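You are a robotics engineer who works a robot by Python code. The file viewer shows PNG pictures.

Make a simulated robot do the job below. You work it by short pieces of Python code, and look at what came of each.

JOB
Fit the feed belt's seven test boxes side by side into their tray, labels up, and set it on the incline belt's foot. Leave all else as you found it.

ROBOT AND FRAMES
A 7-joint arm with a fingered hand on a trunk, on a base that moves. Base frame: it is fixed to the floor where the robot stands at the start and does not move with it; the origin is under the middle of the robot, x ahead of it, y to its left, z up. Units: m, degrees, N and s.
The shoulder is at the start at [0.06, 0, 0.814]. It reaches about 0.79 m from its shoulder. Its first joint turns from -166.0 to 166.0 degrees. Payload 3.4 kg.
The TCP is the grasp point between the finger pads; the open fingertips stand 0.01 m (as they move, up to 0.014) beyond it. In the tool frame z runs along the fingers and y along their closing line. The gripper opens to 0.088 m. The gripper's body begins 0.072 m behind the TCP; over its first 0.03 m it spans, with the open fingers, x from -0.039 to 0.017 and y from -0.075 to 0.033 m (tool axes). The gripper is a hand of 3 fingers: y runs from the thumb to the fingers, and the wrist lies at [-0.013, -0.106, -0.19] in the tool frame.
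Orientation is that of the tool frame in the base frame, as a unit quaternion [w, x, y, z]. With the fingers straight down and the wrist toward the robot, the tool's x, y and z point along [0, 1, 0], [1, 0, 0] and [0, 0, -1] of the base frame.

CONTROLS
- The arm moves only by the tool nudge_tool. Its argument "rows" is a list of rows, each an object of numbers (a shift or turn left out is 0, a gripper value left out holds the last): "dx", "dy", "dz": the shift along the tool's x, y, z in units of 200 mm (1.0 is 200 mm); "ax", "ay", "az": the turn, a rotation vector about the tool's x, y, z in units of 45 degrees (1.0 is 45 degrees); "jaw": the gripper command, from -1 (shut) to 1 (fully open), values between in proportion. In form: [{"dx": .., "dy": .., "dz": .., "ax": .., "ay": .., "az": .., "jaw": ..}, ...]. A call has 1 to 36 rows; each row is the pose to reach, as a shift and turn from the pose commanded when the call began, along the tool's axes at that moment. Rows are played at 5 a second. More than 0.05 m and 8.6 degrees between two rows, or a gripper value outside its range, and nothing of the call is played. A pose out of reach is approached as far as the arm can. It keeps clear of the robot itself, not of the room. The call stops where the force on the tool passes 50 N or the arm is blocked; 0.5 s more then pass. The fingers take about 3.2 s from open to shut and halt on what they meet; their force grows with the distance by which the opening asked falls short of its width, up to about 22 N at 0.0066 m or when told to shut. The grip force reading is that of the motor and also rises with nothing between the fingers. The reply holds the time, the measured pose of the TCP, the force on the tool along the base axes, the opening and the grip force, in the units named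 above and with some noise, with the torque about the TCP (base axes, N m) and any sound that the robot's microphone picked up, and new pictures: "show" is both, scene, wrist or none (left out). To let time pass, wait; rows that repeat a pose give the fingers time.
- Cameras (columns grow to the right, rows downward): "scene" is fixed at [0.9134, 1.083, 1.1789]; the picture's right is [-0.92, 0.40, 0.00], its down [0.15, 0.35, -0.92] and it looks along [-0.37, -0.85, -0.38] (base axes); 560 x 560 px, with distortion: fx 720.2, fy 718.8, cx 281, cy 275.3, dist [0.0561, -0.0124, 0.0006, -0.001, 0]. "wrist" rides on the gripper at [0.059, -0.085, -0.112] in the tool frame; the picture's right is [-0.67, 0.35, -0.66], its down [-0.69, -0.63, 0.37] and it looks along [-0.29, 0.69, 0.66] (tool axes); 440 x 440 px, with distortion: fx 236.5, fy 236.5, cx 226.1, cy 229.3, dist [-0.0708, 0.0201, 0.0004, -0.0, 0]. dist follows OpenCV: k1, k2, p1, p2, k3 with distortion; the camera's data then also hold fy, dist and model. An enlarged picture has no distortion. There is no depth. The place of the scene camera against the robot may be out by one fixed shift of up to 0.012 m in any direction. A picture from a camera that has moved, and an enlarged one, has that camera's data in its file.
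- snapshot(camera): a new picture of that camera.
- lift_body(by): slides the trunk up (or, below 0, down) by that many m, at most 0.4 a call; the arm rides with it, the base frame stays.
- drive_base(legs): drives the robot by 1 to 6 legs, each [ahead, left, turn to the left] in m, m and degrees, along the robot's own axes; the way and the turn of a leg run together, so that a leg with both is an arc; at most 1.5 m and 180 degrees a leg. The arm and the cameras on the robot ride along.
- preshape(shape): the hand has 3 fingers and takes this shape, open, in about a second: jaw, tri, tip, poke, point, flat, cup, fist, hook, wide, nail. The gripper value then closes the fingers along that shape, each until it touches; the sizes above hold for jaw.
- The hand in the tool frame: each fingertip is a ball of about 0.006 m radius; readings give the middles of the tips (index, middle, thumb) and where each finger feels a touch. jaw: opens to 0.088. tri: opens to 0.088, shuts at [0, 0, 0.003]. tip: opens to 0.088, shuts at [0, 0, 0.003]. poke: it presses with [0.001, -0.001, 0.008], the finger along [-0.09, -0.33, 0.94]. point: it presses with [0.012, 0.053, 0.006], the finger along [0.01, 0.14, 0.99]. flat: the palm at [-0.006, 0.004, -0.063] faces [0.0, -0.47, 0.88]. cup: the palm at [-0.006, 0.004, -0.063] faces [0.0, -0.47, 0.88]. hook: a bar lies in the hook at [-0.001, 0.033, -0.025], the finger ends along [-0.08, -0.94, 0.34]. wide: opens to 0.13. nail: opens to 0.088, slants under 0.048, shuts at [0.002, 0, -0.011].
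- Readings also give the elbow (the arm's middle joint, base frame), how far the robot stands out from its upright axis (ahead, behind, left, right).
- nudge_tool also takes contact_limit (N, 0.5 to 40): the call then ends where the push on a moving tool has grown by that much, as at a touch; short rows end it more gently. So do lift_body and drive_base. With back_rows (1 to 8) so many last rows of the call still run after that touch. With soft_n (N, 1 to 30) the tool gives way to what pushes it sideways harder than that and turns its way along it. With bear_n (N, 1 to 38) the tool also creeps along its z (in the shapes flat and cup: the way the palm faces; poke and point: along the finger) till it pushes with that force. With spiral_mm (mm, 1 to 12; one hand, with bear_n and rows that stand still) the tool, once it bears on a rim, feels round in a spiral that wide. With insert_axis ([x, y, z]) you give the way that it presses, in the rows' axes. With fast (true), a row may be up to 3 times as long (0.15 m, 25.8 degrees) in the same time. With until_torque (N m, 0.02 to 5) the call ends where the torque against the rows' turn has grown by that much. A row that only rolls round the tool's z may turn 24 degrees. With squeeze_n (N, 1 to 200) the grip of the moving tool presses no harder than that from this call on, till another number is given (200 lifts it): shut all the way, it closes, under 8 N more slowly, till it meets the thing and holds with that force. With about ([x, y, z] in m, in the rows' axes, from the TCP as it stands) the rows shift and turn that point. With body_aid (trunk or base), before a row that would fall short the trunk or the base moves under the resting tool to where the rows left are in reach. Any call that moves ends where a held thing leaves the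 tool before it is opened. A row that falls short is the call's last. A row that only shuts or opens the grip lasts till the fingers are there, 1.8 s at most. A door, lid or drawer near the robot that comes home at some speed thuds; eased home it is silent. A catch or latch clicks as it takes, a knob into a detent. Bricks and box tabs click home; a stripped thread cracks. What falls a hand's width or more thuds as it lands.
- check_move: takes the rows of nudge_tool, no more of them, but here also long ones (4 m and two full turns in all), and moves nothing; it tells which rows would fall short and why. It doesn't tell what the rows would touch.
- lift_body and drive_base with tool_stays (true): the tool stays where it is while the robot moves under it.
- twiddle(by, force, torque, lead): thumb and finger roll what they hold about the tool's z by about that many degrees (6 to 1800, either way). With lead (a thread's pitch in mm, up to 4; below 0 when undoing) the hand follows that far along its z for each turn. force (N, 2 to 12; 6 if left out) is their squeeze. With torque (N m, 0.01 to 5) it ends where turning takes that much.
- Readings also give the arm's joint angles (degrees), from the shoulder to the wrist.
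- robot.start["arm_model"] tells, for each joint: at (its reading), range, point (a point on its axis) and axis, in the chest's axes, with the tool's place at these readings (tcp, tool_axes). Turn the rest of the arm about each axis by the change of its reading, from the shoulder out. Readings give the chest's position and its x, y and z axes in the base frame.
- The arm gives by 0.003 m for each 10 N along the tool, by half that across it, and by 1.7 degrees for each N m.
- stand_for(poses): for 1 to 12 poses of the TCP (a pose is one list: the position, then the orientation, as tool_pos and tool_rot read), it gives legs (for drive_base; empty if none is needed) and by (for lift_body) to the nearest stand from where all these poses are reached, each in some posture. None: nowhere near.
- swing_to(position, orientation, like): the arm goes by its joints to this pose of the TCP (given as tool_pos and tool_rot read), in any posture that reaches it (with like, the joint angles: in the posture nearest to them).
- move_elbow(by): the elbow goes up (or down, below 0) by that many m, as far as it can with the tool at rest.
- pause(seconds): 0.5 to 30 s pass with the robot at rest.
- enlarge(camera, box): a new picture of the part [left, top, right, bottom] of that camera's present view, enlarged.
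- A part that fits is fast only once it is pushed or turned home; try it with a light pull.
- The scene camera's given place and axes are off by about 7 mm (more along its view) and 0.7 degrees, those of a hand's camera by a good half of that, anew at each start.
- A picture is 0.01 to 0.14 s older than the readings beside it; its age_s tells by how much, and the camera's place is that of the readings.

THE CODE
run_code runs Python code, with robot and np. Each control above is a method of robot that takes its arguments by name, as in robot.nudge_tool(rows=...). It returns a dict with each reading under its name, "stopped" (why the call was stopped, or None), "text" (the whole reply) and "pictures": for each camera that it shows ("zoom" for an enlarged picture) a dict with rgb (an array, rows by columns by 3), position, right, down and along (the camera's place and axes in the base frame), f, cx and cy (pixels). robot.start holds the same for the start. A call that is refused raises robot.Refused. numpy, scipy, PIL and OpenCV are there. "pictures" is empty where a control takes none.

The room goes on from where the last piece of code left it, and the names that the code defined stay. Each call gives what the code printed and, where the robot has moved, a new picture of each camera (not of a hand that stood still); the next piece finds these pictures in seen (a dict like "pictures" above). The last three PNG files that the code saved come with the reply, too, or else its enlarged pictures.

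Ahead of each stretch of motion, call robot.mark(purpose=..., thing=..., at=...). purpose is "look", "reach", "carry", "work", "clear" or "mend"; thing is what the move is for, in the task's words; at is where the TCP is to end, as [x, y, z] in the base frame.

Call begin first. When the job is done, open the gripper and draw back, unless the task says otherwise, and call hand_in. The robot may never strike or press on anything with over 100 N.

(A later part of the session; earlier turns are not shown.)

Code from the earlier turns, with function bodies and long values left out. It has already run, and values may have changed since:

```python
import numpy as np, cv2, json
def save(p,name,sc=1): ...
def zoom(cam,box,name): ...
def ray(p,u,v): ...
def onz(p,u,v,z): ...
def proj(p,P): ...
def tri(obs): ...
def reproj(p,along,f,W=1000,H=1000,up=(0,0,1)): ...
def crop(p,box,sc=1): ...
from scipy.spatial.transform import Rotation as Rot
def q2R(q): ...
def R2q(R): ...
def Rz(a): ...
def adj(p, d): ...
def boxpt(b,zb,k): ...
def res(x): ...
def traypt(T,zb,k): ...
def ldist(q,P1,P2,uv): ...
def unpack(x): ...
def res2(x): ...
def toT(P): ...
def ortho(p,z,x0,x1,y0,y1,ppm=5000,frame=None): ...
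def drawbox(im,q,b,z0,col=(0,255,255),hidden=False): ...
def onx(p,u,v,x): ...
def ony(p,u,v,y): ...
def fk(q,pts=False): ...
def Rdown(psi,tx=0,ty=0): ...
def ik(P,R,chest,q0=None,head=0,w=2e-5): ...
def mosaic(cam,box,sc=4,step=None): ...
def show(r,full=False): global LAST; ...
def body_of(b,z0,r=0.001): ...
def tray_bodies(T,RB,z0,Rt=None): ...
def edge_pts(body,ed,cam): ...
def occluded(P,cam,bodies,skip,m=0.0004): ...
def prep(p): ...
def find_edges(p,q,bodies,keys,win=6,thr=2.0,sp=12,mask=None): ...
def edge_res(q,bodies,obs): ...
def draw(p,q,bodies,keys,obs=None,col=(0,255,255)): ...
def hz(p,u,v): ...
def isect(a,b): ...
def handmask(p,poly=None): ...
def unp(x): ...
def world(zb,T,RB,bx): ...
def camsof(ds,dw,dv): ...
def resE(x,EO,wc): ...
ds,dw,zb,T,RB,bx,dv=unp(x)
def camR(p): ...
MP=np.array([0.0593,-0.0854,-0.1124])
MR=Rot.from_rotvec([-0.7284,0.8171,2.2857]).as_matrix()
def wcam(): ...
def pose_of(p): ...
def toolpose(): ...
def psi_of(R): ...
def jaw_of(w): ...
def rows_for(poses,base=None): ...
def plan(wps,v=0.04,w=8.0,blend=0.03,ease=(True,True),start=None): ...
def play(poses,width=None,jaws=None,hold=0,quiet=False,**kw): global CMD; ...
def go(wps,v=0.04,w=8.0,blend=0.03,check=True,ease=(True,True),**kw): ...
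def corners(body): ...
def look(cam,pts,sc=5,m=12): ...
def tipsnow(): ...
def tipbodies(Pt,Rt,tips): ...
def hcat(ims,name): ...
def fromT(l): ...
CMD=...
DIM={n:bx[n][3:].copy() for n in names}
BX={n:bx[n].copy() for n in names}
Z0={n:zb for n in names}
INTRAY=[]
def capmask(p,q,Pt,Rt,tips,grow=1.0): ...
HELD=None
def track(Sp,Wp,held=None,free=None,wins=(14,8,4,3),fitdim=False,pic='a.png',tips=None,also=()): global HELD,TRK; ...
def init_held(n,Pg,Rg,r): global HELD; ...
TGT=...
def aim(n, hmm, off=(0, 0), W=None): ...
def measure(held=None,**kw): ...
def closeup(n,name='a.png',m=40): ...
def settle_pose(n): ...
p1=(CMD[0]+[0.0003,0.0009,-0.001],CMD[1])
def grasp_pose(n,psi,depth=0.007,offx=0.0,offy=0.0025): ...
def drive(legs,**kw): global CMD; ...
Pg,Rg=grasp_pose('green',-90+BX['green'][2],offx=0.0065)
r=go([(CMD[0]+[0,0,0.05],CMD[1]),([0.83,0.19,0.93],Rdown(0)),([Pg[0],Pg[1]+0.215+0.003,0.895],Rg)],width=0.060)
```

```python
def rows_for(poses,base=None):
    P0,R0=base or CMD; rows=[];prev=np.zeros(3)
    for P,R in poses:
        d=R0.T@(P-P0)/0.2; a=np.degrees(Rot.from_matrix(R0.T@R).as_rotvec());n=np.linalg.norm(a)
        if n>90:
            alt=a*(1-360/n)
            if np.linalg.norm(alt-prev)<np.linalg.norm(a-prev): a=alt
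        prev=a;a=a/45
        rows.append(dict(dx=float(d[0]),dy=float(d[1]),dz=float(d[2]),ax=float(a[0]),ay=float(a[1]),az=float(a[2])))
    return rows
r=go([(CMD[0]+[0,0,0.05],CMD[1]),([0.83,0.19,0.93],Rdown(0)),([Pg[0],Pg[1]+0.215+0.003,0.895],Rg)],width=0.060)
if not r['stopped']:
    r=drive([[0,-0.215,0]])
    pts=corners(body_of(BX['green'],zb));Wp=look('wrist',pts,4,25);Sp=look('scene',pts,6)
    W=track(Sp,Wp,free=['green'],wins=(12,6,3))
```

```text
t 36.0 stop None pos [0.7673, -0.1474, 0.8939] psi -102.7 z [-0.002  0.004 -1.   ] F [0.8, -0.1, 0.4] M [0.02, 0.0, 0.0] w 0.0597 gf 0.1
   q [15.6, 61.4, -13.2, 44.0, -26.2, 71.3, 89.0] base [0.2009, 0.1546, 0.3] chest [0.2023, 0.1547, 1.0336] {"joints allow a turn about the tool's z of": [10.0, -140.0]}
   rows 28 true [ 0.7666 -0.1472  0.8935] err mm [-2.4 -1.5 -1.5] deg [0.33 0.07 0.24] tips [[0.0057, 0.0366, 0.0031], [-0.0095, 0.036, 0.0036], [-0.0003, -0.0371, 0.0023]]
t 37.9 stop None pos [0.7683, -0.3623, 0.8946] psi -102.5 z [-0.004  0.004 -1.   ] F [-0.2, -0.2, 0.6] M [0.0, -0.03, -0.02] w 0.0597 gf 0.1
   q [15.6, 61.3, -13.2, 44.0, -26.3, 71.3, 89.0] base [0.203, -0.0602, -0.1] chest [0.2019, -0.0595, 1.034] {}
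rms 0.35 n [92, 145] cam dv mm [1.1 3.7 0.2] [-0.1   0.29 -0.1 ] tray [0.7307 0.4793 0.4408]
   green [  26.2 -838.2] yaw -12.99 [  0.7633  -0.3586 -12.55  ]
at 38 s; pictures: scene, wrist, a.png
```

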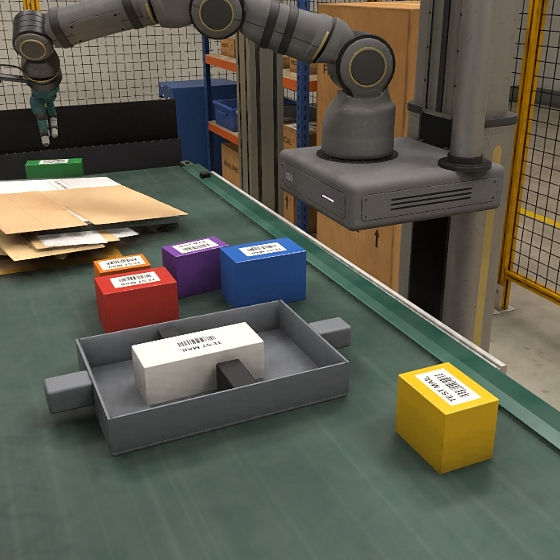

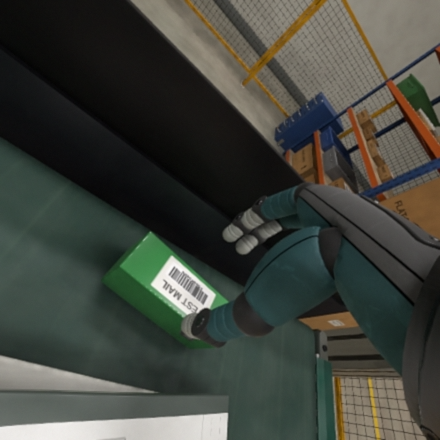

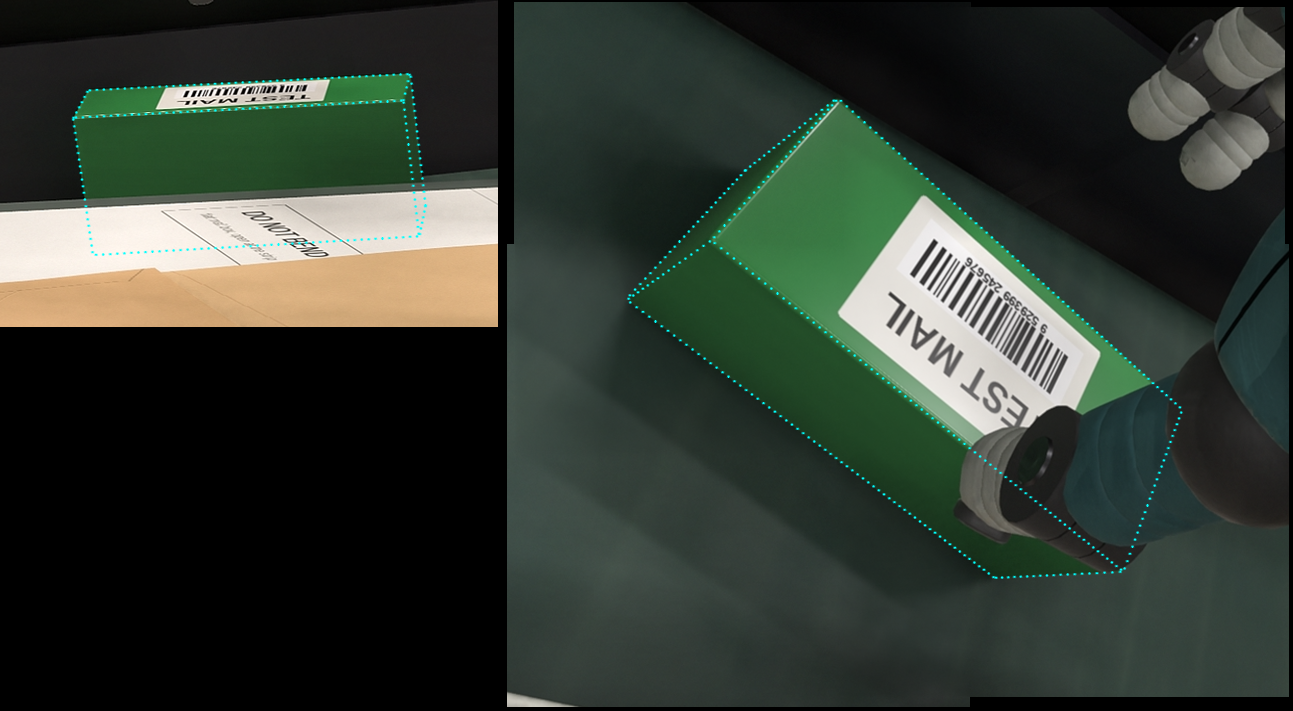

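```python
def vispose():
    q=TRK['cs'][1];MRc=MR@Rot.from_rotvec(dw[3:]).as_matrix();R=camR(q)@MRc.T;return q['position']-R@(MP+MR@dw[:3]),R
Pv,Rv=vispose();print(Pv,CMD[0],psi_of(Rv),Rv[:,2])
Pg,Rg=grasp_pose('green',-90+BX['green'][2],depth=0.0068,offx=0.0055)
r=go([(Pg+0.7*(CMD[0]-Pv),Rg)],v=0.02)
if not r['stopped']:
    r=play([tuple(CMD)],jaws=[-1],squeeze_n=10);print(r.get('touch'))
    init_held('green',Pg,Rg,r)
    pts=corners(body_of(BX['green'],zb));Wp=look('wrist',pts,3,20);Sp=look('scene',pts,6)
    W=track(Sp,Wp,'green',free=[]);Pv,Rv=vispose();print('in hand',Rv.T@(W['green'][0]-Pv))
```

```text
[ 0.7689 -0.3592  0.8949] [ 0.7683 -0.3623  0.8946] -102.54779412709871 [-0.0068  0.0039 -1.    ]
t 39.5 stop None pos [0.7672, -0.3652, 0.8442] psi -102.7 z [ 0.004 -0.002 -1.   ] F [0.5, 0.8, -0.4] M [0.0, 0.02, -0.02] w 0.0597 gf 0.1
   q [15.2, 65.1, -13.9, 46.9, -26.5, 65.4, 92.8] base [0.2029, -0.0601, -0.1] chest [0.2019, -0.0592, 1.034] {"joints allow a turn about the tool's z of": [10.0, -140.0]}
   rows 5 true [ 0.7663 -0.365   0.8438] err mm [-1.4 -0.6  0.4] deg [-0.04 -0.28  0.21] tips [[0.0057, 0.0366, 0.0031], [-0.0095, 0.036, 0.0036], [-0.0003, -0.0371, 0.0023]]
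t 41.2 stop None pos [0.7673, -0.365, 0.8441] psi -102.7 z [ 0.004 -0.    -1.   ] F [-0.5, -0.3, 0.1] M [0.01, 0.0, -0.02] w 0.0332 gf 9.7
   q [15.2, 65.1, -13.9, 47.0, -26.5, 65.3, 92.9] base [0.2029, -0.0601, -0.1] chest [0.2019, -0.0592, 1.0339] {'mean force': [-0.24, -0.02, 0.34], 'touch': [[0.005, 0.0178, 0.0035], [-0.0091, 0.0172, 0.0026], [0.0002, -0.0205, 0.002]], "joints allow a turn about the tool's z of": [10.0, -140.0]}
   rows 1 true [ 0.7664 -0.3648  0.8436] err mm [-1.3 -0.4  0.3] deg [-0.02 -0.31  0.21] tips [[0.0043, 0.0211, 0.0034], [-0.01, 0.0225, 0.0026], [0.0004, -0.0242, 0.0014]]
[[0.005, 0.0178, 0.0035], [-0.0091, 0.0172, 0.0026], [0.0002, -0.0205, 0.002]]
rms 0.40 n [74, 102] cam dv mm [0.7 1.2 1. ] [ 0.09 -0.01 -0.06] tray [0.7307 0.4793 0.4408]
  held green centre in tray mm [  26.1 -840.1   22.6] yaw -13.10 up [-0.01 -0.47] dims [102.5  37.6  45.5] in hand [-4.1 -3.4 19.2] bottom over floor -4.0
in hand [-0.0044 -0.0018  0.02  ]
at 41 s; pictures: scene, wrist, a.png
```

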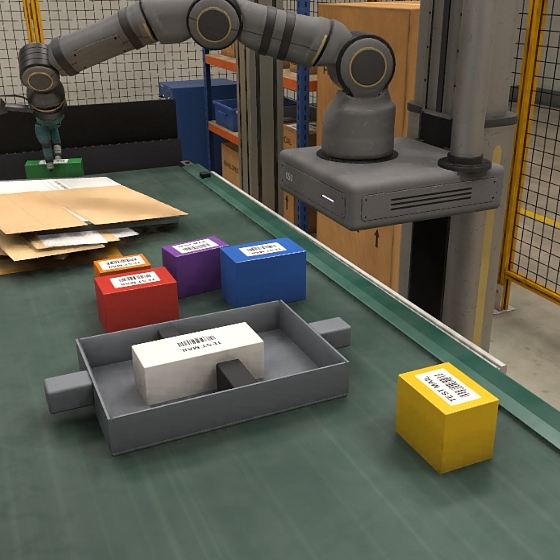

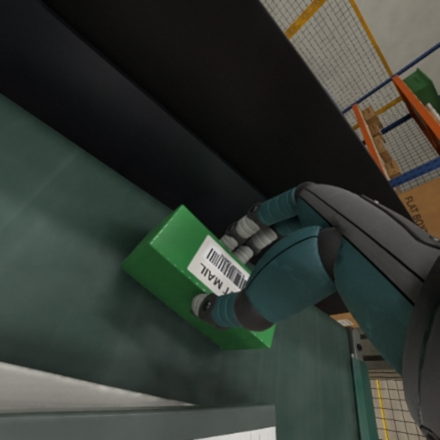

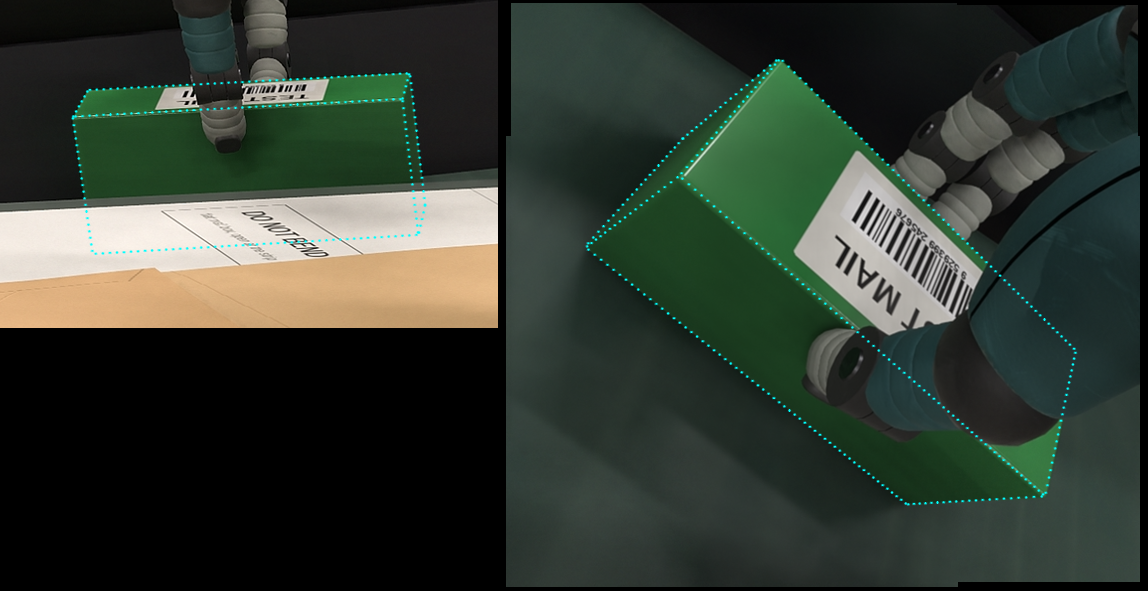

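```python
Pp,Rp=aim('green',80);print(Pp,psi_of(Rp))
Pp,Rp=fromT([0.092,0.027,0.125]),Rdown(0.5)
robot.mark(purpose='carry',thing='green test box',at=[float(Pp[0]),float(Pp[1]),0.85])
r=go([(CMD[0]+[0,0.003,0.06],CMD[1]),([0.81,-0.15,0.927],Rdown(-55)),(Pp-[0,0.30,0],Rp)])
if not r['stopped'] and r['grasp_force']>5:
    r=drive([[0,0.30,0]]);print(r.get('touch'))
    Wp=mosaic('wrist',[0,60,330,440],sc=3);Sp=mosaic('scene',[30,200,360,465],sc=5);W=track(Sp,Wp,'green')
```

```text
[0.8257 0.4999 0.9272] -89.45195552502511
t 45.8 stop None pos [0.8217, 0.2085, 0.9261] psi 0.6 z [ 0.001 -0.001 -1.   ] F [-0.7, -0.6, -0.8] M [0.02, 0.0, -0.05] w 0.0324 gf 10.3
   q [-21.7, 48.4, 13.3, 61.2, -39.6, 43.2, 50.0] base [0.2029, -0.0601, -0.1] chest [0.201, -0.0596, 1.0353] {'touch': [[0.005, 0.0171, 0.0033], [-0.009, 0.0162, 0.0029], [-0.0004, -0.02, 0.0019]], "joints allow a turn about the tool's z of": [30.0, -70.0]}
   rows 19 true [0.823  0.2078 0.926 ] err mm [ 0.5  0.7 -0.8] deg [-0.04 -0.03  0.19] tips [[0.0043, 0.0211, 0.0034], [-0.0092, 0.0208, 0.0031], [0.0004, -0.0242, 0.0014]]
t 48.1 stop None pos [0.8245, 0.5127, 0.9257] psi 0.2 z [ 0.001 -0.001 -1.   ] F [-0.4, 0.5, 0.3] M [0.0, -0.01, -0.02] w 0.0324 gf 10.2
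   q [-21.7, 48.5, 13.3, 61.0, -39.5, 43.2, 50.0] base [0.2046, 0.2462, -0.1] chest [0.2013, 0.2481, 1.034] {'touch': [[0.0045, 0.017, 0.0032], [-0.0085, 0.017, 0.0025], [0.0005, -0.0198, 0.0011]]}
[[0.0045, 0.017, 0.0032], [-0.0085, 0.017, 0.0025], [0.0005, -0.0198, 0.0011]]
rms 0.42 n [734, 370] cam dv mm [-1.4 -0.2  1.2] [0.05 0.01 0.  ] tray [0.7306 0.4794 0.4244]
   white [ 8.9 -4.2] yaw -178.91 [   0.7395    0.4752 -178.4892]
  held green centre in tray mm [ 90.1  28.4 104.8] yaw 90.11 up [ 0.43 -0.4 ] dims [102.5  37.6  45.5] in hand [-4.5 -3.7 19. ] bottom over floor 77.9
at 48 s; pictures: scene, wrist, a.png
```

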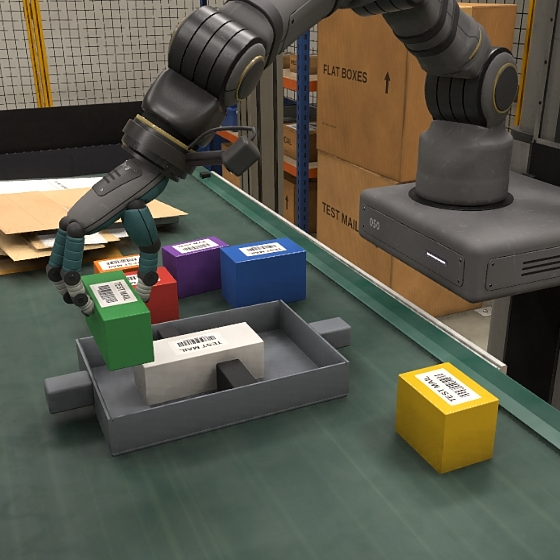

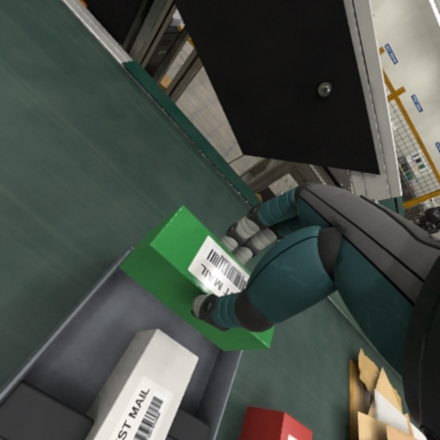

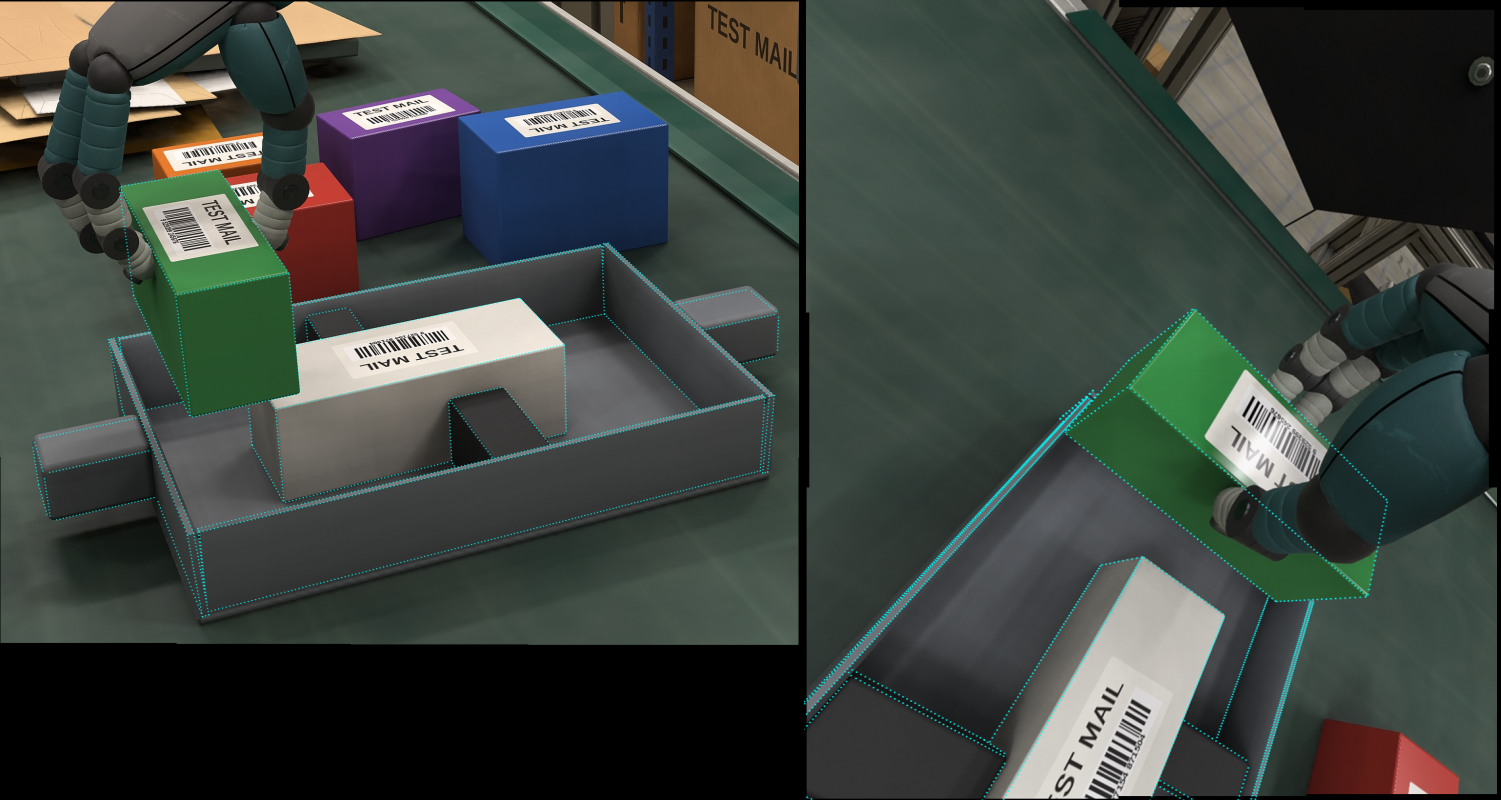

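```python
def measure(held=None,**kw):
    Wp=mosaic('wrist',[0,60,330,440],sc=3);Sp=mosaic('scene',[30,200,360,465],sc=5)
    return track(Sp,Wp,held,**kw)
r=go([aim('green',46,(0.5,0.0))],v=0.02)
W=measure('green',wins=(10,5,3));closeup('green','b.png')
```

```text
t 49.6 stop None pos [0.825, 0.5075, 0.8936] psi 0.2 z [ 0.011 -0.003 -1.   ] F [-0.2, -0.5, -0.9] M [-0.02, 0.04, 0.01] w 0.0318 gf 10.1
   q [-22.5, 50.0, 10.8, 64.4, -41.4, 38.2, 53.5] base [0.2045, 0.246, -0.1] chest [0.2012, 0.2478, 1.034] {'touch': [[0.0045, 0.0171, 0.0028], [-0.0091, 0.0174, 0.003], [0.0005, -0.0209, 0.0029]], "joints allow a turn about the tool's z of": [40.0, -70.0]}
   rows 4 true [0.8255 0.5084 0.8933] err mm [0.7 1.5 0. ] deg [0.18 0.02 0.32] tips [[0.0044, 0.0201, 0.003], [-0.0092, 0.0208, 0.0031], [0.0007, -0.0249, 0.003]]
rms 0.44 n [699, 333] cam dv mm [-3.4 -0.8 -0.2] [ 0.01 -0.64 -0.  ] tray [0.7306 0.4794 0.4118]
   white [ 9.  -3.8] yaw -179.05 [   0.7396    0.4756 -178.6341]
  held green centre in tray mm [90.6 23.6 72.5] yaw 89.43 up [-1.02  0.62] dims [102.5  37.6  45.5] in hand [-4.7 -4.7 19. ] bottom over floor 45.2
    (0, -1, -1) nv1 n22 -0.9/0.1 | (0, -1, 1) nv2 n11 0.7/0.2 | (0, 1, 1) nv1 n6 -0.1/0.3 | (1, -1, 1) nv1 n16 0.0/0.0 | (1, 1, -1) nv1 n17 0.7/0.8 | (1, 1, 1) nv2 n18 -1.8/0.0 | (2, 1, -1) nv2 n18 -1.4/0.1 | (2, 1, 1) nv1 n18 -0.1/0.1
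    (0, -1, 1) nv1 n9 -0.5/0.1 | (0, 1, -1) nv1 n34 1.0/0.2 | (0, 1, 1) nv2 n13 -0.5/0.3 | (1, 1, -1) nv1 n11 0.2/0.3 | (1, 1, 1) nv2 n12 0.2/1.4 | (2, -1, 1) nv1 n8 -0.5/0.3 | (2, 1, -1) nv1 n9 0.7/0.2 | (2, 1, 1) nv2 n6 -1.6/0.5
at 50 s; pictures: scene, wrist, a.png, b.png
```

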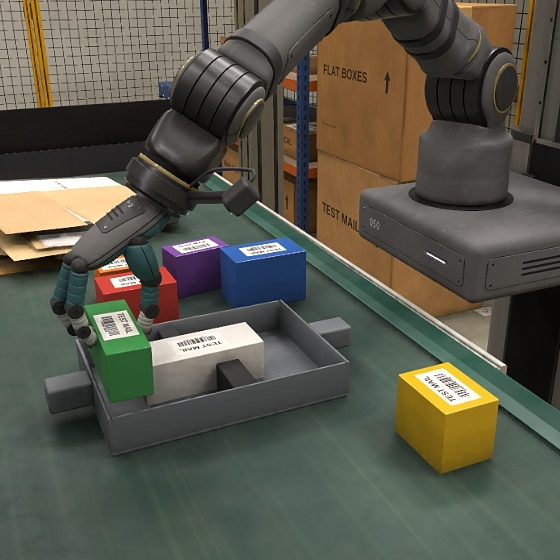

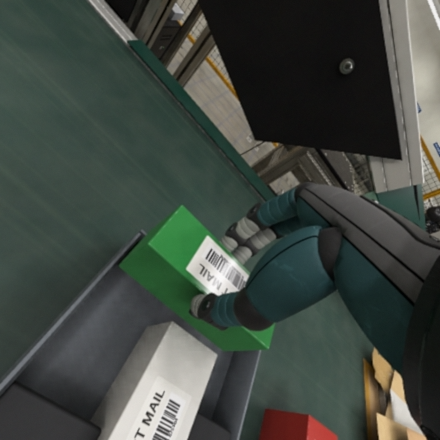

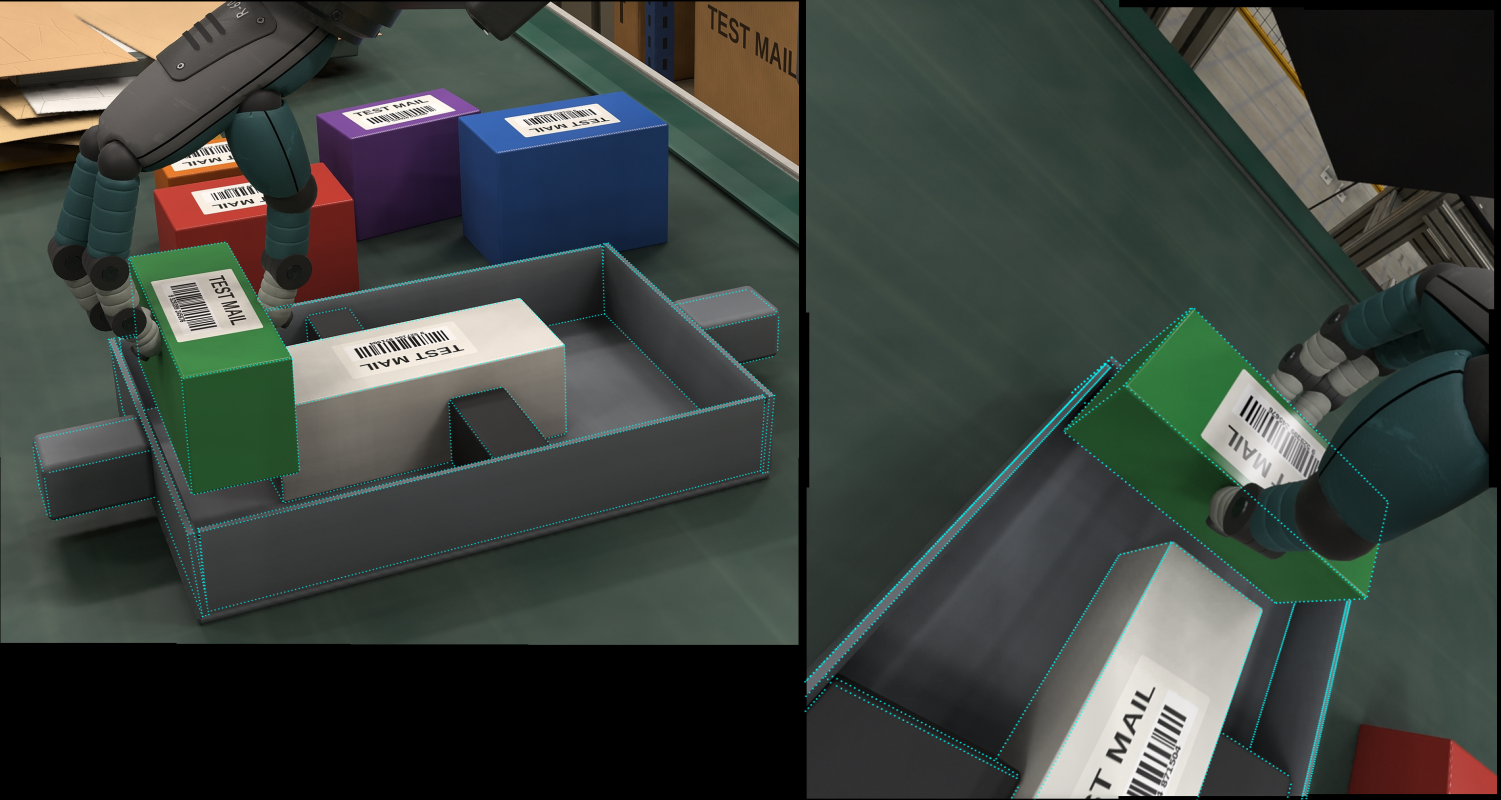

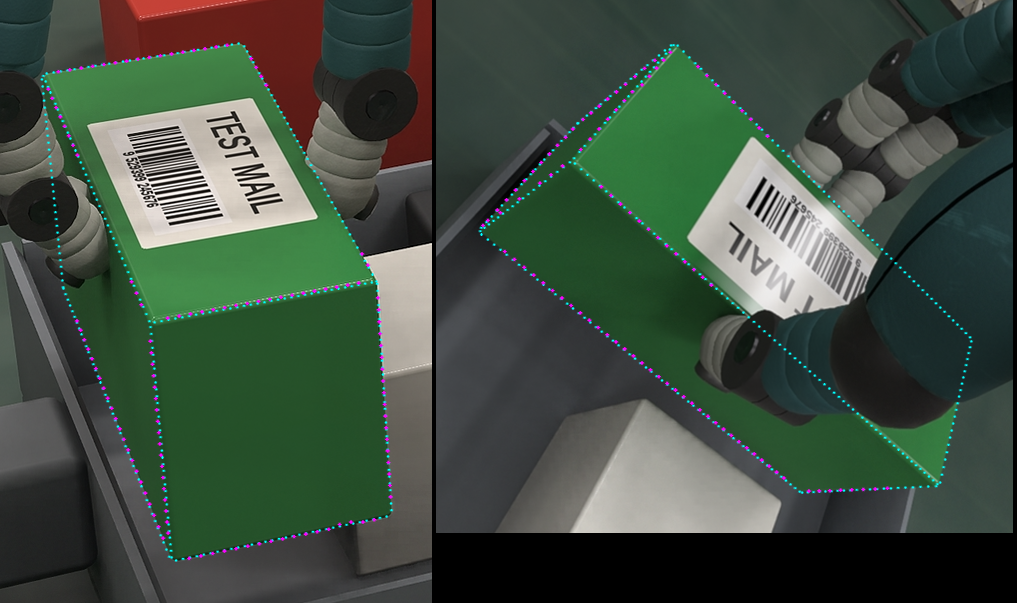

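```python
def aim(n,hmm,off=(0,0),W=None,g=1.0):
    c,R,h,_=(W or TRK['W'])[n]
    yaw=np.degrees(np.arctan2(R[1,0],R[0,0]))-T[2]; Rw=Rz(T[2]+90*round(yaw/90)); dR=Rot.from_rotvec(g*Rot.from_matrix(Rw@R.T).as_rotvec()).as_matrix()
    cw=fromT([(TGT[n][0]+off[0])/1000,(TGT[n][1]+off[1])/1000,T[8]+h[2]+hmm/1000])
    return cw+dR@(CMD[0]-c),dR@CMD[1]
r=go([aim('green',34,(0.5,0.7),g=0.5),aim('green',1.5,(0.3,0.5),g=0.6)],v=0.006,blend=0.002,contact_limit=3,ease=(False,True))
W=measure('green',wins=(10,5,3));print(r.get('touch'))
```

```text
t 52.0 stop None pos [0.8254, 0.5061, 0.8476] psi 0.3 z [ 0.001 -0.001 -1.   ] F [0.1, 0.1, -1.0] M [0.03, -0.02, -0.01] w 0.0318 gf 10.5
   q [-23.7, 54.2, 8.2, 65.2, -42.8, 33.5, 56.8] base [0.2045, 0.246, -0.1] chest [0.2012, 0.2478, 1.034] {'touch': [[0.0052, 0.0163, 0.0028], [-0.0088, 0.0168, 0.0028], [0.0012, -0.0208, 0.0029]], "joints allow a turn about the tool's z of": [40.0, -70.0]}
   rows 9 true [0.8243 0.5059 0.8485] err mm [-0.4 -0.3 -0.1] deg [-0.01 -0.11  0.03] tips [[0.0044, 0.0201, 0.003], [-0.0092, 0.0208, 0.0031], [0.0007, -0.0249, 0.003]]
rms 0.41 n [569, 218] cam dv mm [-0.4  0.4  1.4] [ 0.1  -0.05 -0.04] tray [0.7306 0.4794 0.4383]
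   white [ 8.7 -4.3] yaw -179.10 [   0.7393    0.4751 -178.6646]
  held green centre in tray mm [90.6 22.4 28.2] yaw 89.55 up [-1.   -0.32] dims [102.5  37.6  45.5] in hand [-3.3 -3.3 18.5] bottom over floor 1.2
[[0.0052, 0.0163, 0.0028], [-0.0088, 0.0168, 0.0028], [0.0012, -0.0208, 0.0029]]
at 52 s; pictures: scene, wrist, a.png
```

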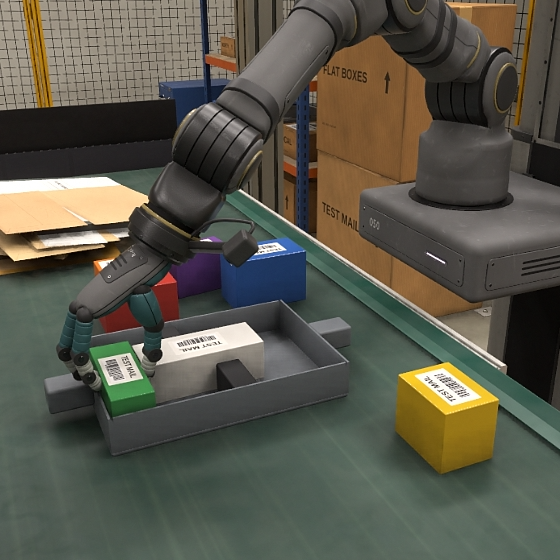

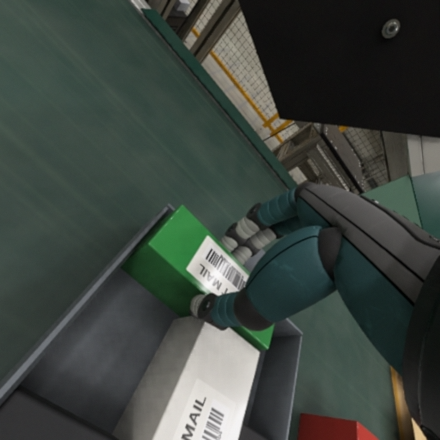

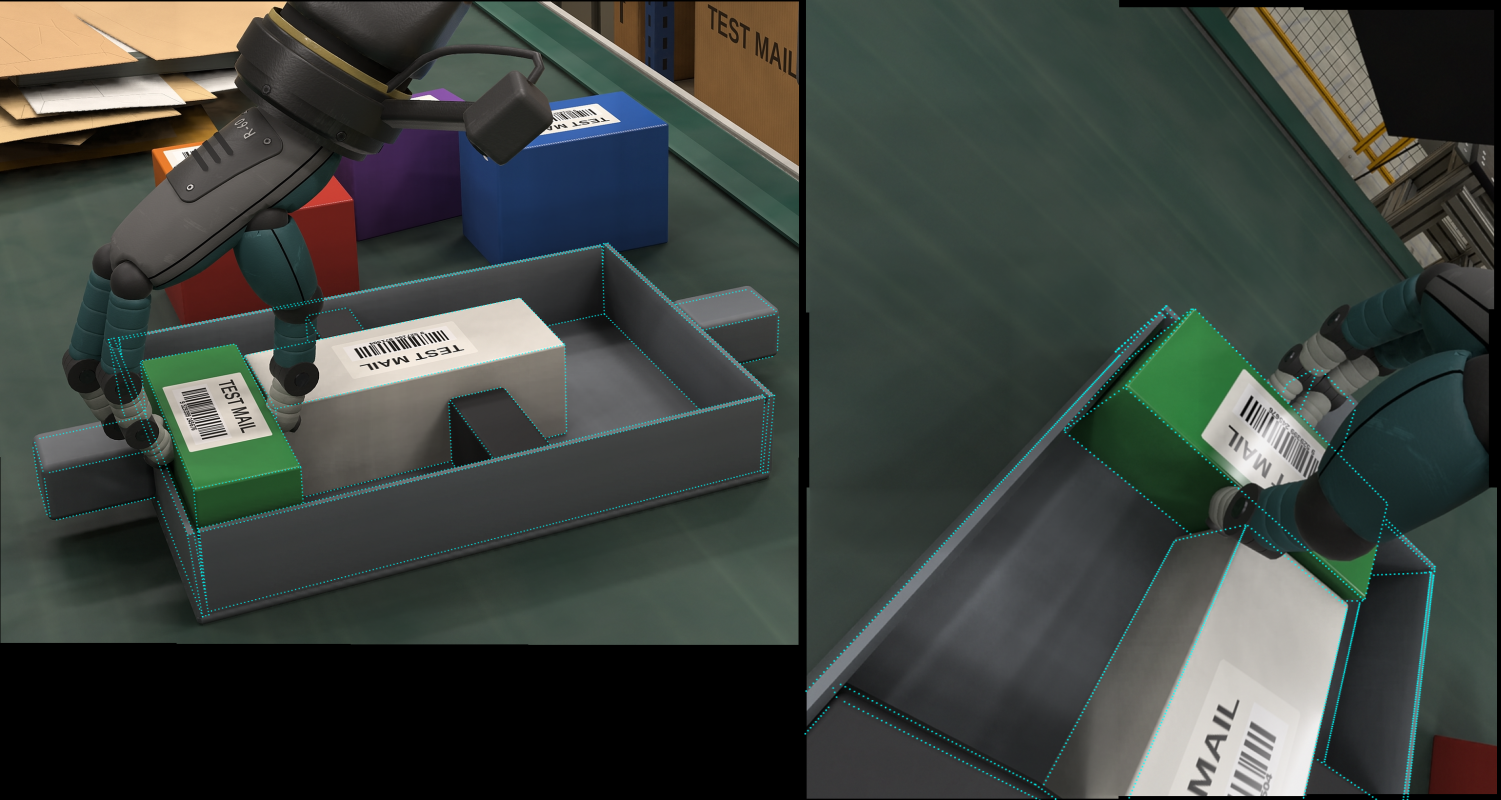

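```python
def release(n,width,shift=(0,0,0)):
    p1=(CMD[0]+np.array(shift),CMD[1])
    robot.mark(purpose='clear',thing=n+' test box',at=[float(v) for v in CMD[0]+[0,0,0.04]])
    r=play([p1,p1],jaws=[-1,jaw_of(width)]) if np.any(shift) else play([p1],jaws=[jaw_of(width)])
    settle_pose(n);print('touch',r.get('touch'));return r
def approach(n,Pg,Rg,width,w0,zc=0.905,above=0.028,mid=None):
    robot.mark(purpose='reach',thing=n+' test box',at=[float(v) for v in Pg])
    wps=[(np.r_[CMD[0][:2],zc],CMD[1])]+(mid or [])+[(np.r_[Pg[:2],zc],Rg),(Pg+[0,0,above],Rg)]
    return go(wps,blend=0.025,jaws=[jaw_of(w0)]*2+[jaw_of(width)])
def check_pick(n):
    pts=corners(body_of(BX[n],zb));Wp=look('wrist',pts,3,40);Sp=mosaic('scene',[30,200,360 if n!='yellow' else 510,480],sc=5)
    W=track(Sp,Wp,free=INTRAY+[n],wins=(10,5,3));Pv,Rv=vispose();print('vis-cmd mm',((Pv-CMD[0])*1000).round(1),'psi',psi_of(Rv),'box in tool',(Rv.T@(W[n][0]-Pv)*1000).round(1));return Pv,Rv
r=release('green',0.048,(0,0.0008,-0.0003))
if r['grip_width']>0.042 and not r['stopped']:
    Pg,Rg=grasp_pose('purple',BX['purple'][2],depth=0.012,offx=0.001,offy=0.001)
    r=approach('purple',Pg,Rg,0.088,0.048,above=0.032)
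    Pv,Rv=check_pick('purple')
```

```text
t 53.3 stop None pos [0.8255, 0.506, 0.8479] psi 0.2 z [ 0.001 -0.001 -1.   ] F [1.1, 0.1, 1.0] M [0.05, 0.02, 0.02] w 0.048 gf 0.0
   q [-23.7, 54.2, 8.2, 65.2, -42.8, 33.5, 56.8] base [0.2045, 0.246, -0.1] chest [0.2012, 0.2478, 1.034] {"joints allow a turn about the tool's z of": [40.0, -70.0]}
   rows 2 true [0.8244 0.5058 0.8489] err mm [-0.2 -1.2  0.5] deg [ 0.01 -0.13 -0.  ] tips [[0.0045, 0.0285, 0.0039], [-0.0099, 0.0291, 0.0032], [0.0002, -0.0322, 0.0031]]
touch None
t 57.1 stop None pos [0.6687, 0.2416, 0.8823] psi 8.9 z [ 0.004  0.002 -1.   ] F [-0.4, -0.2, 0.7] M [-0.01, -0.01, 0.02] w 0.0863 gf 0.0
   q [53.3, 14.2, 49.5, 129.7, -5.2, 5.0, -12.0] base [0.2045, 0.246, -0.1] chest [0.201, 0.2477, 1.0339] {"joints allow a turn about the tool's z of": [0.0, -200.0]}
   rows 12 true [0.6681 0.2418 0.8834] err mm [-0.5 -0.8  1.1] deg [ 0.14 -0.15  0.16] tips [[0.0059, 0.049, 0.0021], [-0.0104, 0.0499, 0.004], [0.0005, -0.0505, 0.0008]]
rms 0.34 n [798, 107] cam dv mm [0.1 1.3 0.9] [ 0.06 -0.14  0.01] tray [0.7306 0.4794 0.4164]
   white [ 8.6 -5.2] yaw -179.84 [   0.7392    0.4742 -179.4194]
   green [90.2 21.2] yaw 90.02 [ 0.8206  0.5012 90.4341]
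   purple [ -64.4 -237.4] yaw 8.66 [0.668  0.2415 9.0799]
vis-cmd mm [-0.1  0.7  2.2] psi 8.904508566075345 box in tool [-1.8 -1.2 54. ]
at 57 s; pictures: scene, wrist, a.png
```

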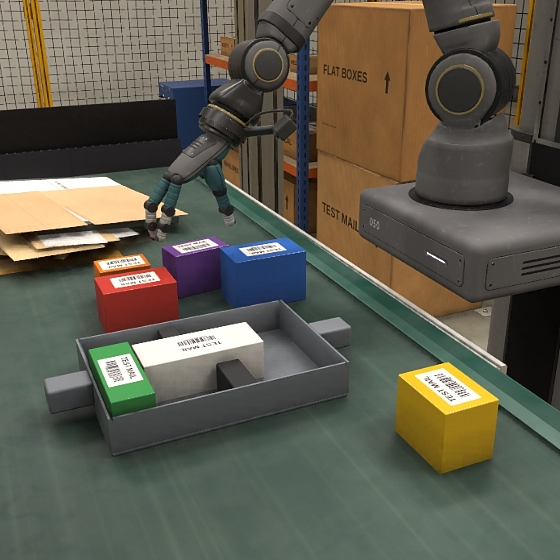

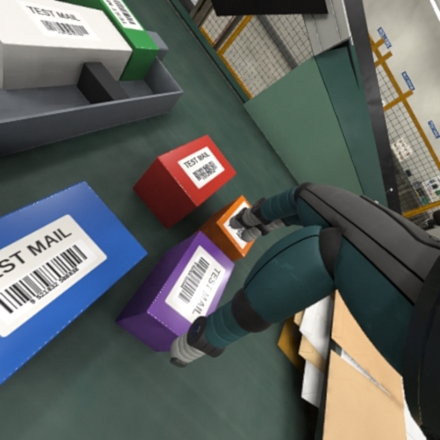

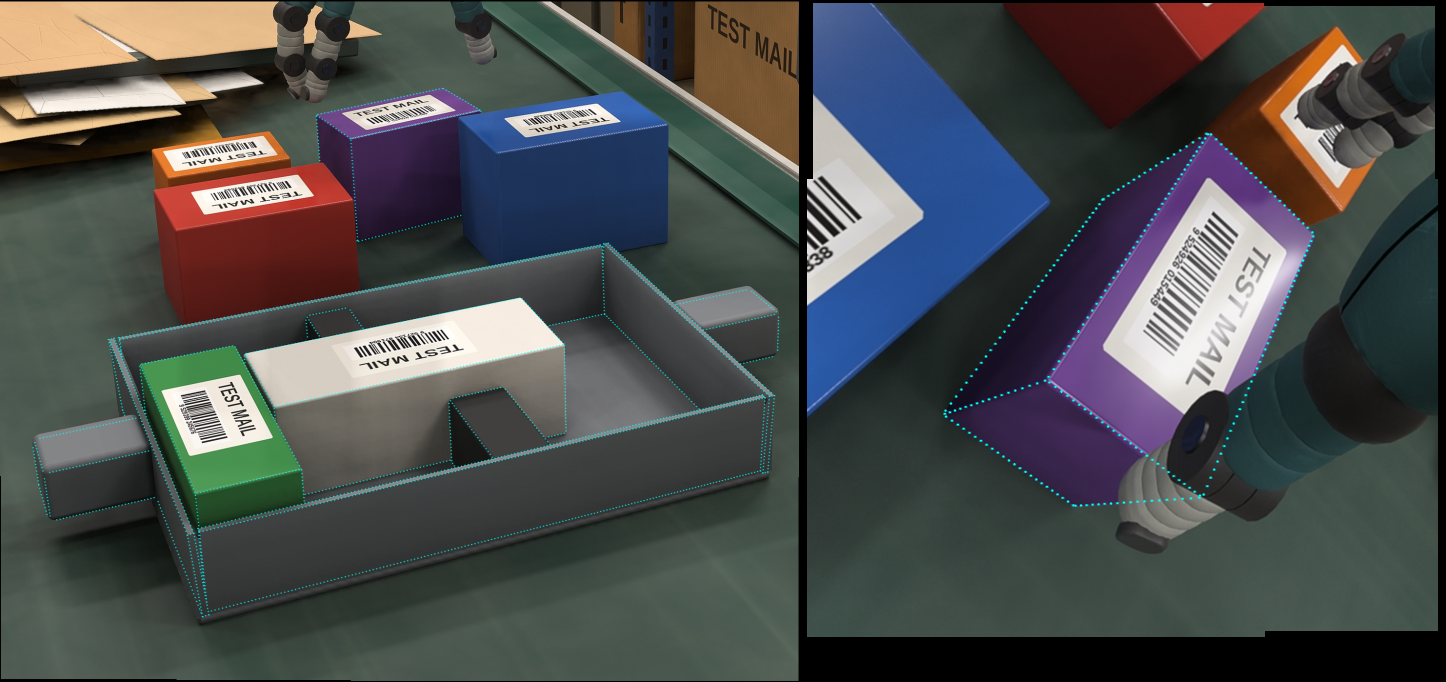

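```python
def pick(n,Pg,Rg,Pv):
    r=go([(Pg+0.6*(CMD[0]-Pv),Rg)],v=0.016)
    if r['stopped'] or r.get('touch'): raise RuntimeError('touch on the way down')
    r=play([tuple(CMD)],jaws=[-1],squeeze_n=10);print('touch',r.get('touch'))
    if r['grasp_force']<6 or not r.get('touch') or any(t is None for t in r['touch']): raise RuntimeError('poor grip')
    init_held(n,Pg,Rg,r);return r
def place_pose(n,psi,hmm,off=(0,0)):
    c,Rl=HELD;R=Rdown(psi);Rb=R@Rl;yaw=np.degrees(np.arctan2(Rb[1,0],Rb[0,0]))-T[2];R=Rz(90*round(yaw/90)-yaw)@R
    return fromT([(TGT[n][0]+off[0])/1000,(TGT[n][1]+off[1])/1000,T[8]+DIM[n][2]/2+hmm/1000])-R@c,R
def carry(n,psi,hmm,off=(0,0),zbot=0.89,mid=None):
    Pp,Rp=place_pose(n,psi,hmm,off);zc=zbot+HELD[0][2]+DIM[n][2]/2
    robot.mark(purpose='carry',thing=n+' test box',at=[float(v) for v in Pp-[0,0,hmm/1000]])
    return go([(np.r_[CMD[0][:2],zc],CMD[1])]+(mid or [])+[(np.r_[Pp[:2],zc],Rp),(Pp,Rp)],blend=0.02)
Pg,Rg=grasp_pose('purple',BX['purple'][2],depth=0.012,offx=0.001,offy=0.001)
pick('purple',Pg,Rg,Pv)
r=carry('purple',0,52,(0.5,-1))
W=measure('purple')
```

```text
t 58.4 stop None pos [0.6689, 0.2423, 0.8489] psi 9.2 z [ 0.002 -0.001 -1.   ] F [0.4, 0.3, 0.5] M [-0.01, -0.02, 0.01] w 0.0863 gf 0.0
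   q [41.8, 19.1, 37.2, 130.1, -7.8, -1.1, -11.3] base [0.2045, 0.246, -0.1] chest [0.2011, 0.2477, 1.0339] {"joints allow a turn about the tool's z of": [0.0, -200.0]}
   rows 4 true [0.6684 0.2441 0.8491] err mm [-0.5  1.8  0.2] deg [ 0.24 -0.08  0.41] tips [[0.0059, 0.049, 0.0021], [-0.0104, 0.0499, 0.004], [0.0005, -0.0505, 0.0008]]
t 59.9 stop None pos [0.6686, 0.2423, 0.8494] psi 9.2 z [ 0.002 -0.001 -1.   ] F [-1.5, 0.2, 1.6] M [0.0, 0.12, 0.03] w 0.0764 gf 9.6
   q [41.8, 19.0, 37.2, 130.1, -7.8, -0.9, -11.3] base [0.2045, 0.246, -0.1] chest [0.2009, 0.2477, 1.034] {'mean force': [-0.2, -0.03, 0.09], 'touch': [[0.005, 0.0374, 0.0014], [-0.0089, 0.0374, 0.0028], [0.0006, -0.0377, -0.0081]], "joints allow a turn about the tool's z of": [0.0, -200.0]}
   rows 1 true [0.6687 0.2427 0.8509] err mm [-0.1  0.5  1.9] deg [ 0.13 -0.    0.39] tips [[0.0052, 0.0411, 0.0042], [-0.0083, 0.0415, 0.0034], [0.0, -0.0463, 0.0028]]
touch [[0.005, 0.0374, 0.0014], [-0.0089, 0.0374, 0.0028], [0.0006, -0.0377, -0.0081]]
t 62.6 stop None pos [0.805, 0.4284, 0.9063] psi 0.6 z [-0.003 -0.003 -1.   ] F [-0.2, -0.1, -1.0] M [0.01, -0.01, -0.02] w 0.075 gf 10.2
   q [-3.0, 39.3, 25.4, 83.3, -52.1, 33.7, 55.4] base [0.2045, 0.246, -0.1] chest [0.2015, 0.2481, 1.0342] {'touch': [[0.0051, 0.0374, 0.0023], [-0.0096, 0.0372, 0.0042], [0.0008, -0.0385, -0.008]], "joints allow a turn about the tool's z of": [70.0, -90.0]}
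   rows 11 true [0.8052 0.4289 0.9061] err mm [0.2 1.4 0.2] deg [0.   0.24 0.36] tips [[0.0052, 0.0411, 0.0042], [-0.0092, 0.0416, 0.0038], [0.0016, -0.0436, 0.003]]
rms 0.40 n [801, 378] cam dv mm [-1.3 -1.2  0.9] [ 0.24 -0.11  0.12] tray [0.7306 0.4793 0.393 ]
   white [ 8.7 -4.9] yaw -179.60 [   0.7393    0.4745 -179.2032]
   green [90.2 21.7] yaw 90.03 [ 0.8207  0.5017 90.4212]
  held purple centre in tray mm [ 71.8 -52.2  85. ] yaw -0.92 up [ 0.69 -0.8 ] dims [75.5 42.6 57.5] in hand [-1.2 -2.4 19.3] bottom over floor 51.9
at 63 s; pictures: scene, wrist, a.png
```

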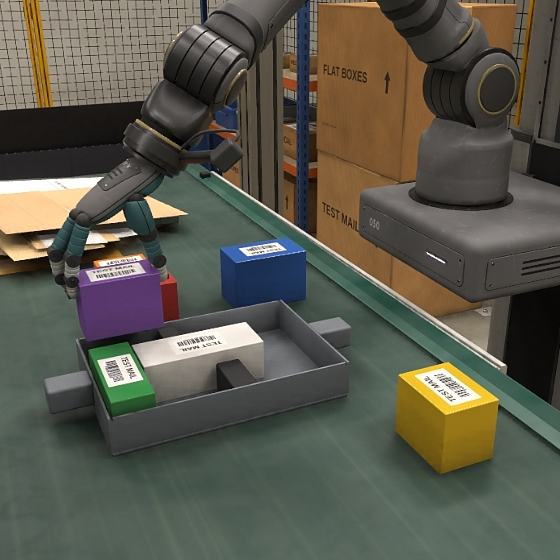

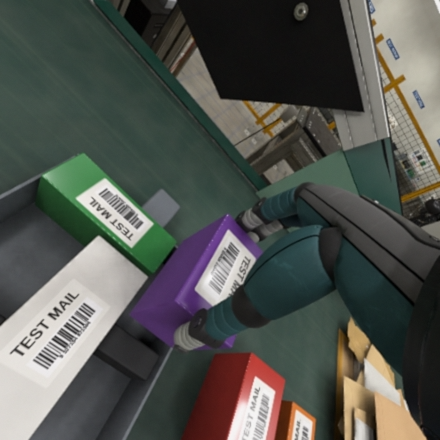

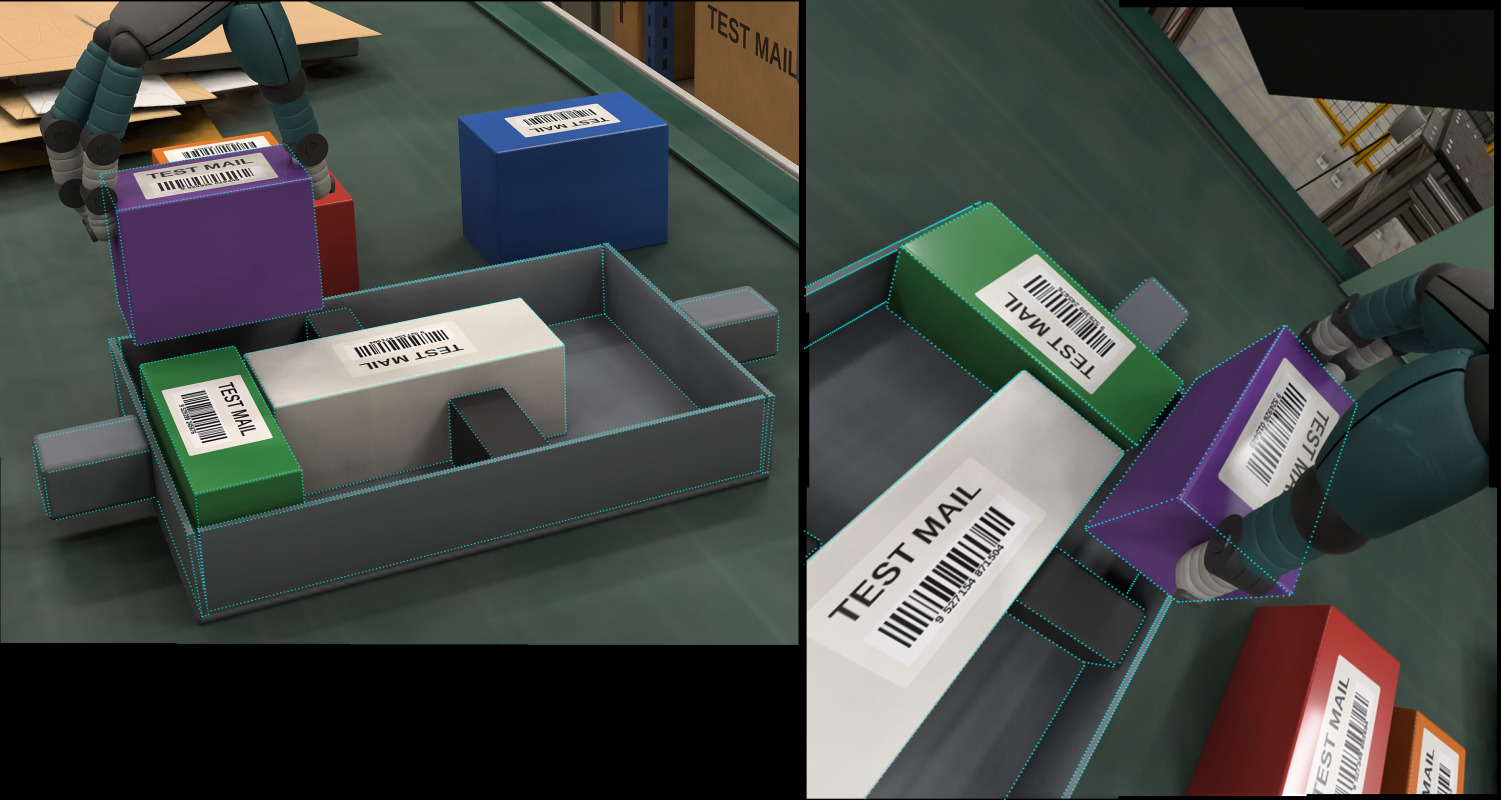

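```python
def lower(n,h1,off1,off2=(0,0),h2=0.3,g=0.6):
    r=go([aim(n,h1,off1,g=g),aim(n,27,off1,g=g),aim(n,h2,off2,g=g)],v=0.006,blend=0.002,contact_limit=3,ease=(False,True))
    measure(n,wins=(10,5,3));print('touch',r.get('touch'));return r
def gap(n): return (corners(TRK['W'][n])[:,2].min()-zb-T[8])*1000
r=lower('purple',47,(0.7,-0.7),(0.1,-0.1))
```

```text
t 65.2 stop None pos [0.8039, 0.4267, 0.8543] psi 1.1 z [ 0.007 -0.001 -1.   ] F [0.7, 1.9, 1.4] M [0.01, 0.0, -0.03] w 0.0753 gf 10.2
   q [-7.4, 43.3, 18.7, 85.7, -58.3, 26.5, 63.6] base [0.2045, 0.246, -0.1] chest [0.2015, 0.2482, 1.0342] {'touch': [[0.0053, 0.0371, 0.0018], [-0.0091, 0.0374, 0.0038], [0.0012, -0.0376, -0.0087]], "joints allow a turn about the tool's z of": [70.0, -90.0]}
   rows 10 true [0.8037 0.4269 0.8543] err mm [-0.5 -0.3  0.6] deg [0.3  0.23 0.37] tips [[0.0052, 0.0411, 0.0042], [-0.0101, 0.0407, 0.0041], [0.0003, -0.0445, 0.0029]]
rms 0.37 n [708, 321] cam dv mm [-1.  -0.9  0.2] [ 0.22 -0.32  0.05] tray [0.7306 0.4793 0.392 ]
   white [ 8.5 -5.2] yaw -179.73 [   0.7392    0.4742 -179.3392]
   green [90.1 21.5] yaw 90.03 [ 0.8206  0.5015 90.424 ]
  held purple centre in tray mm [ 70.7 -54.   33. ] yaw 0.25 up [-0.16 -1.07] dims [75.5 42.6 57.5] in hand [-1.  -2.  19.4] bottom over floor 0.1
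touch [[0.0053, 0.0371, 0.0018], [-0.0091, 0.0374, 0.0038], [0.0012, -0.0376, -0.0087]]
at 65 s; pictures: scene, wrist, a.png
```

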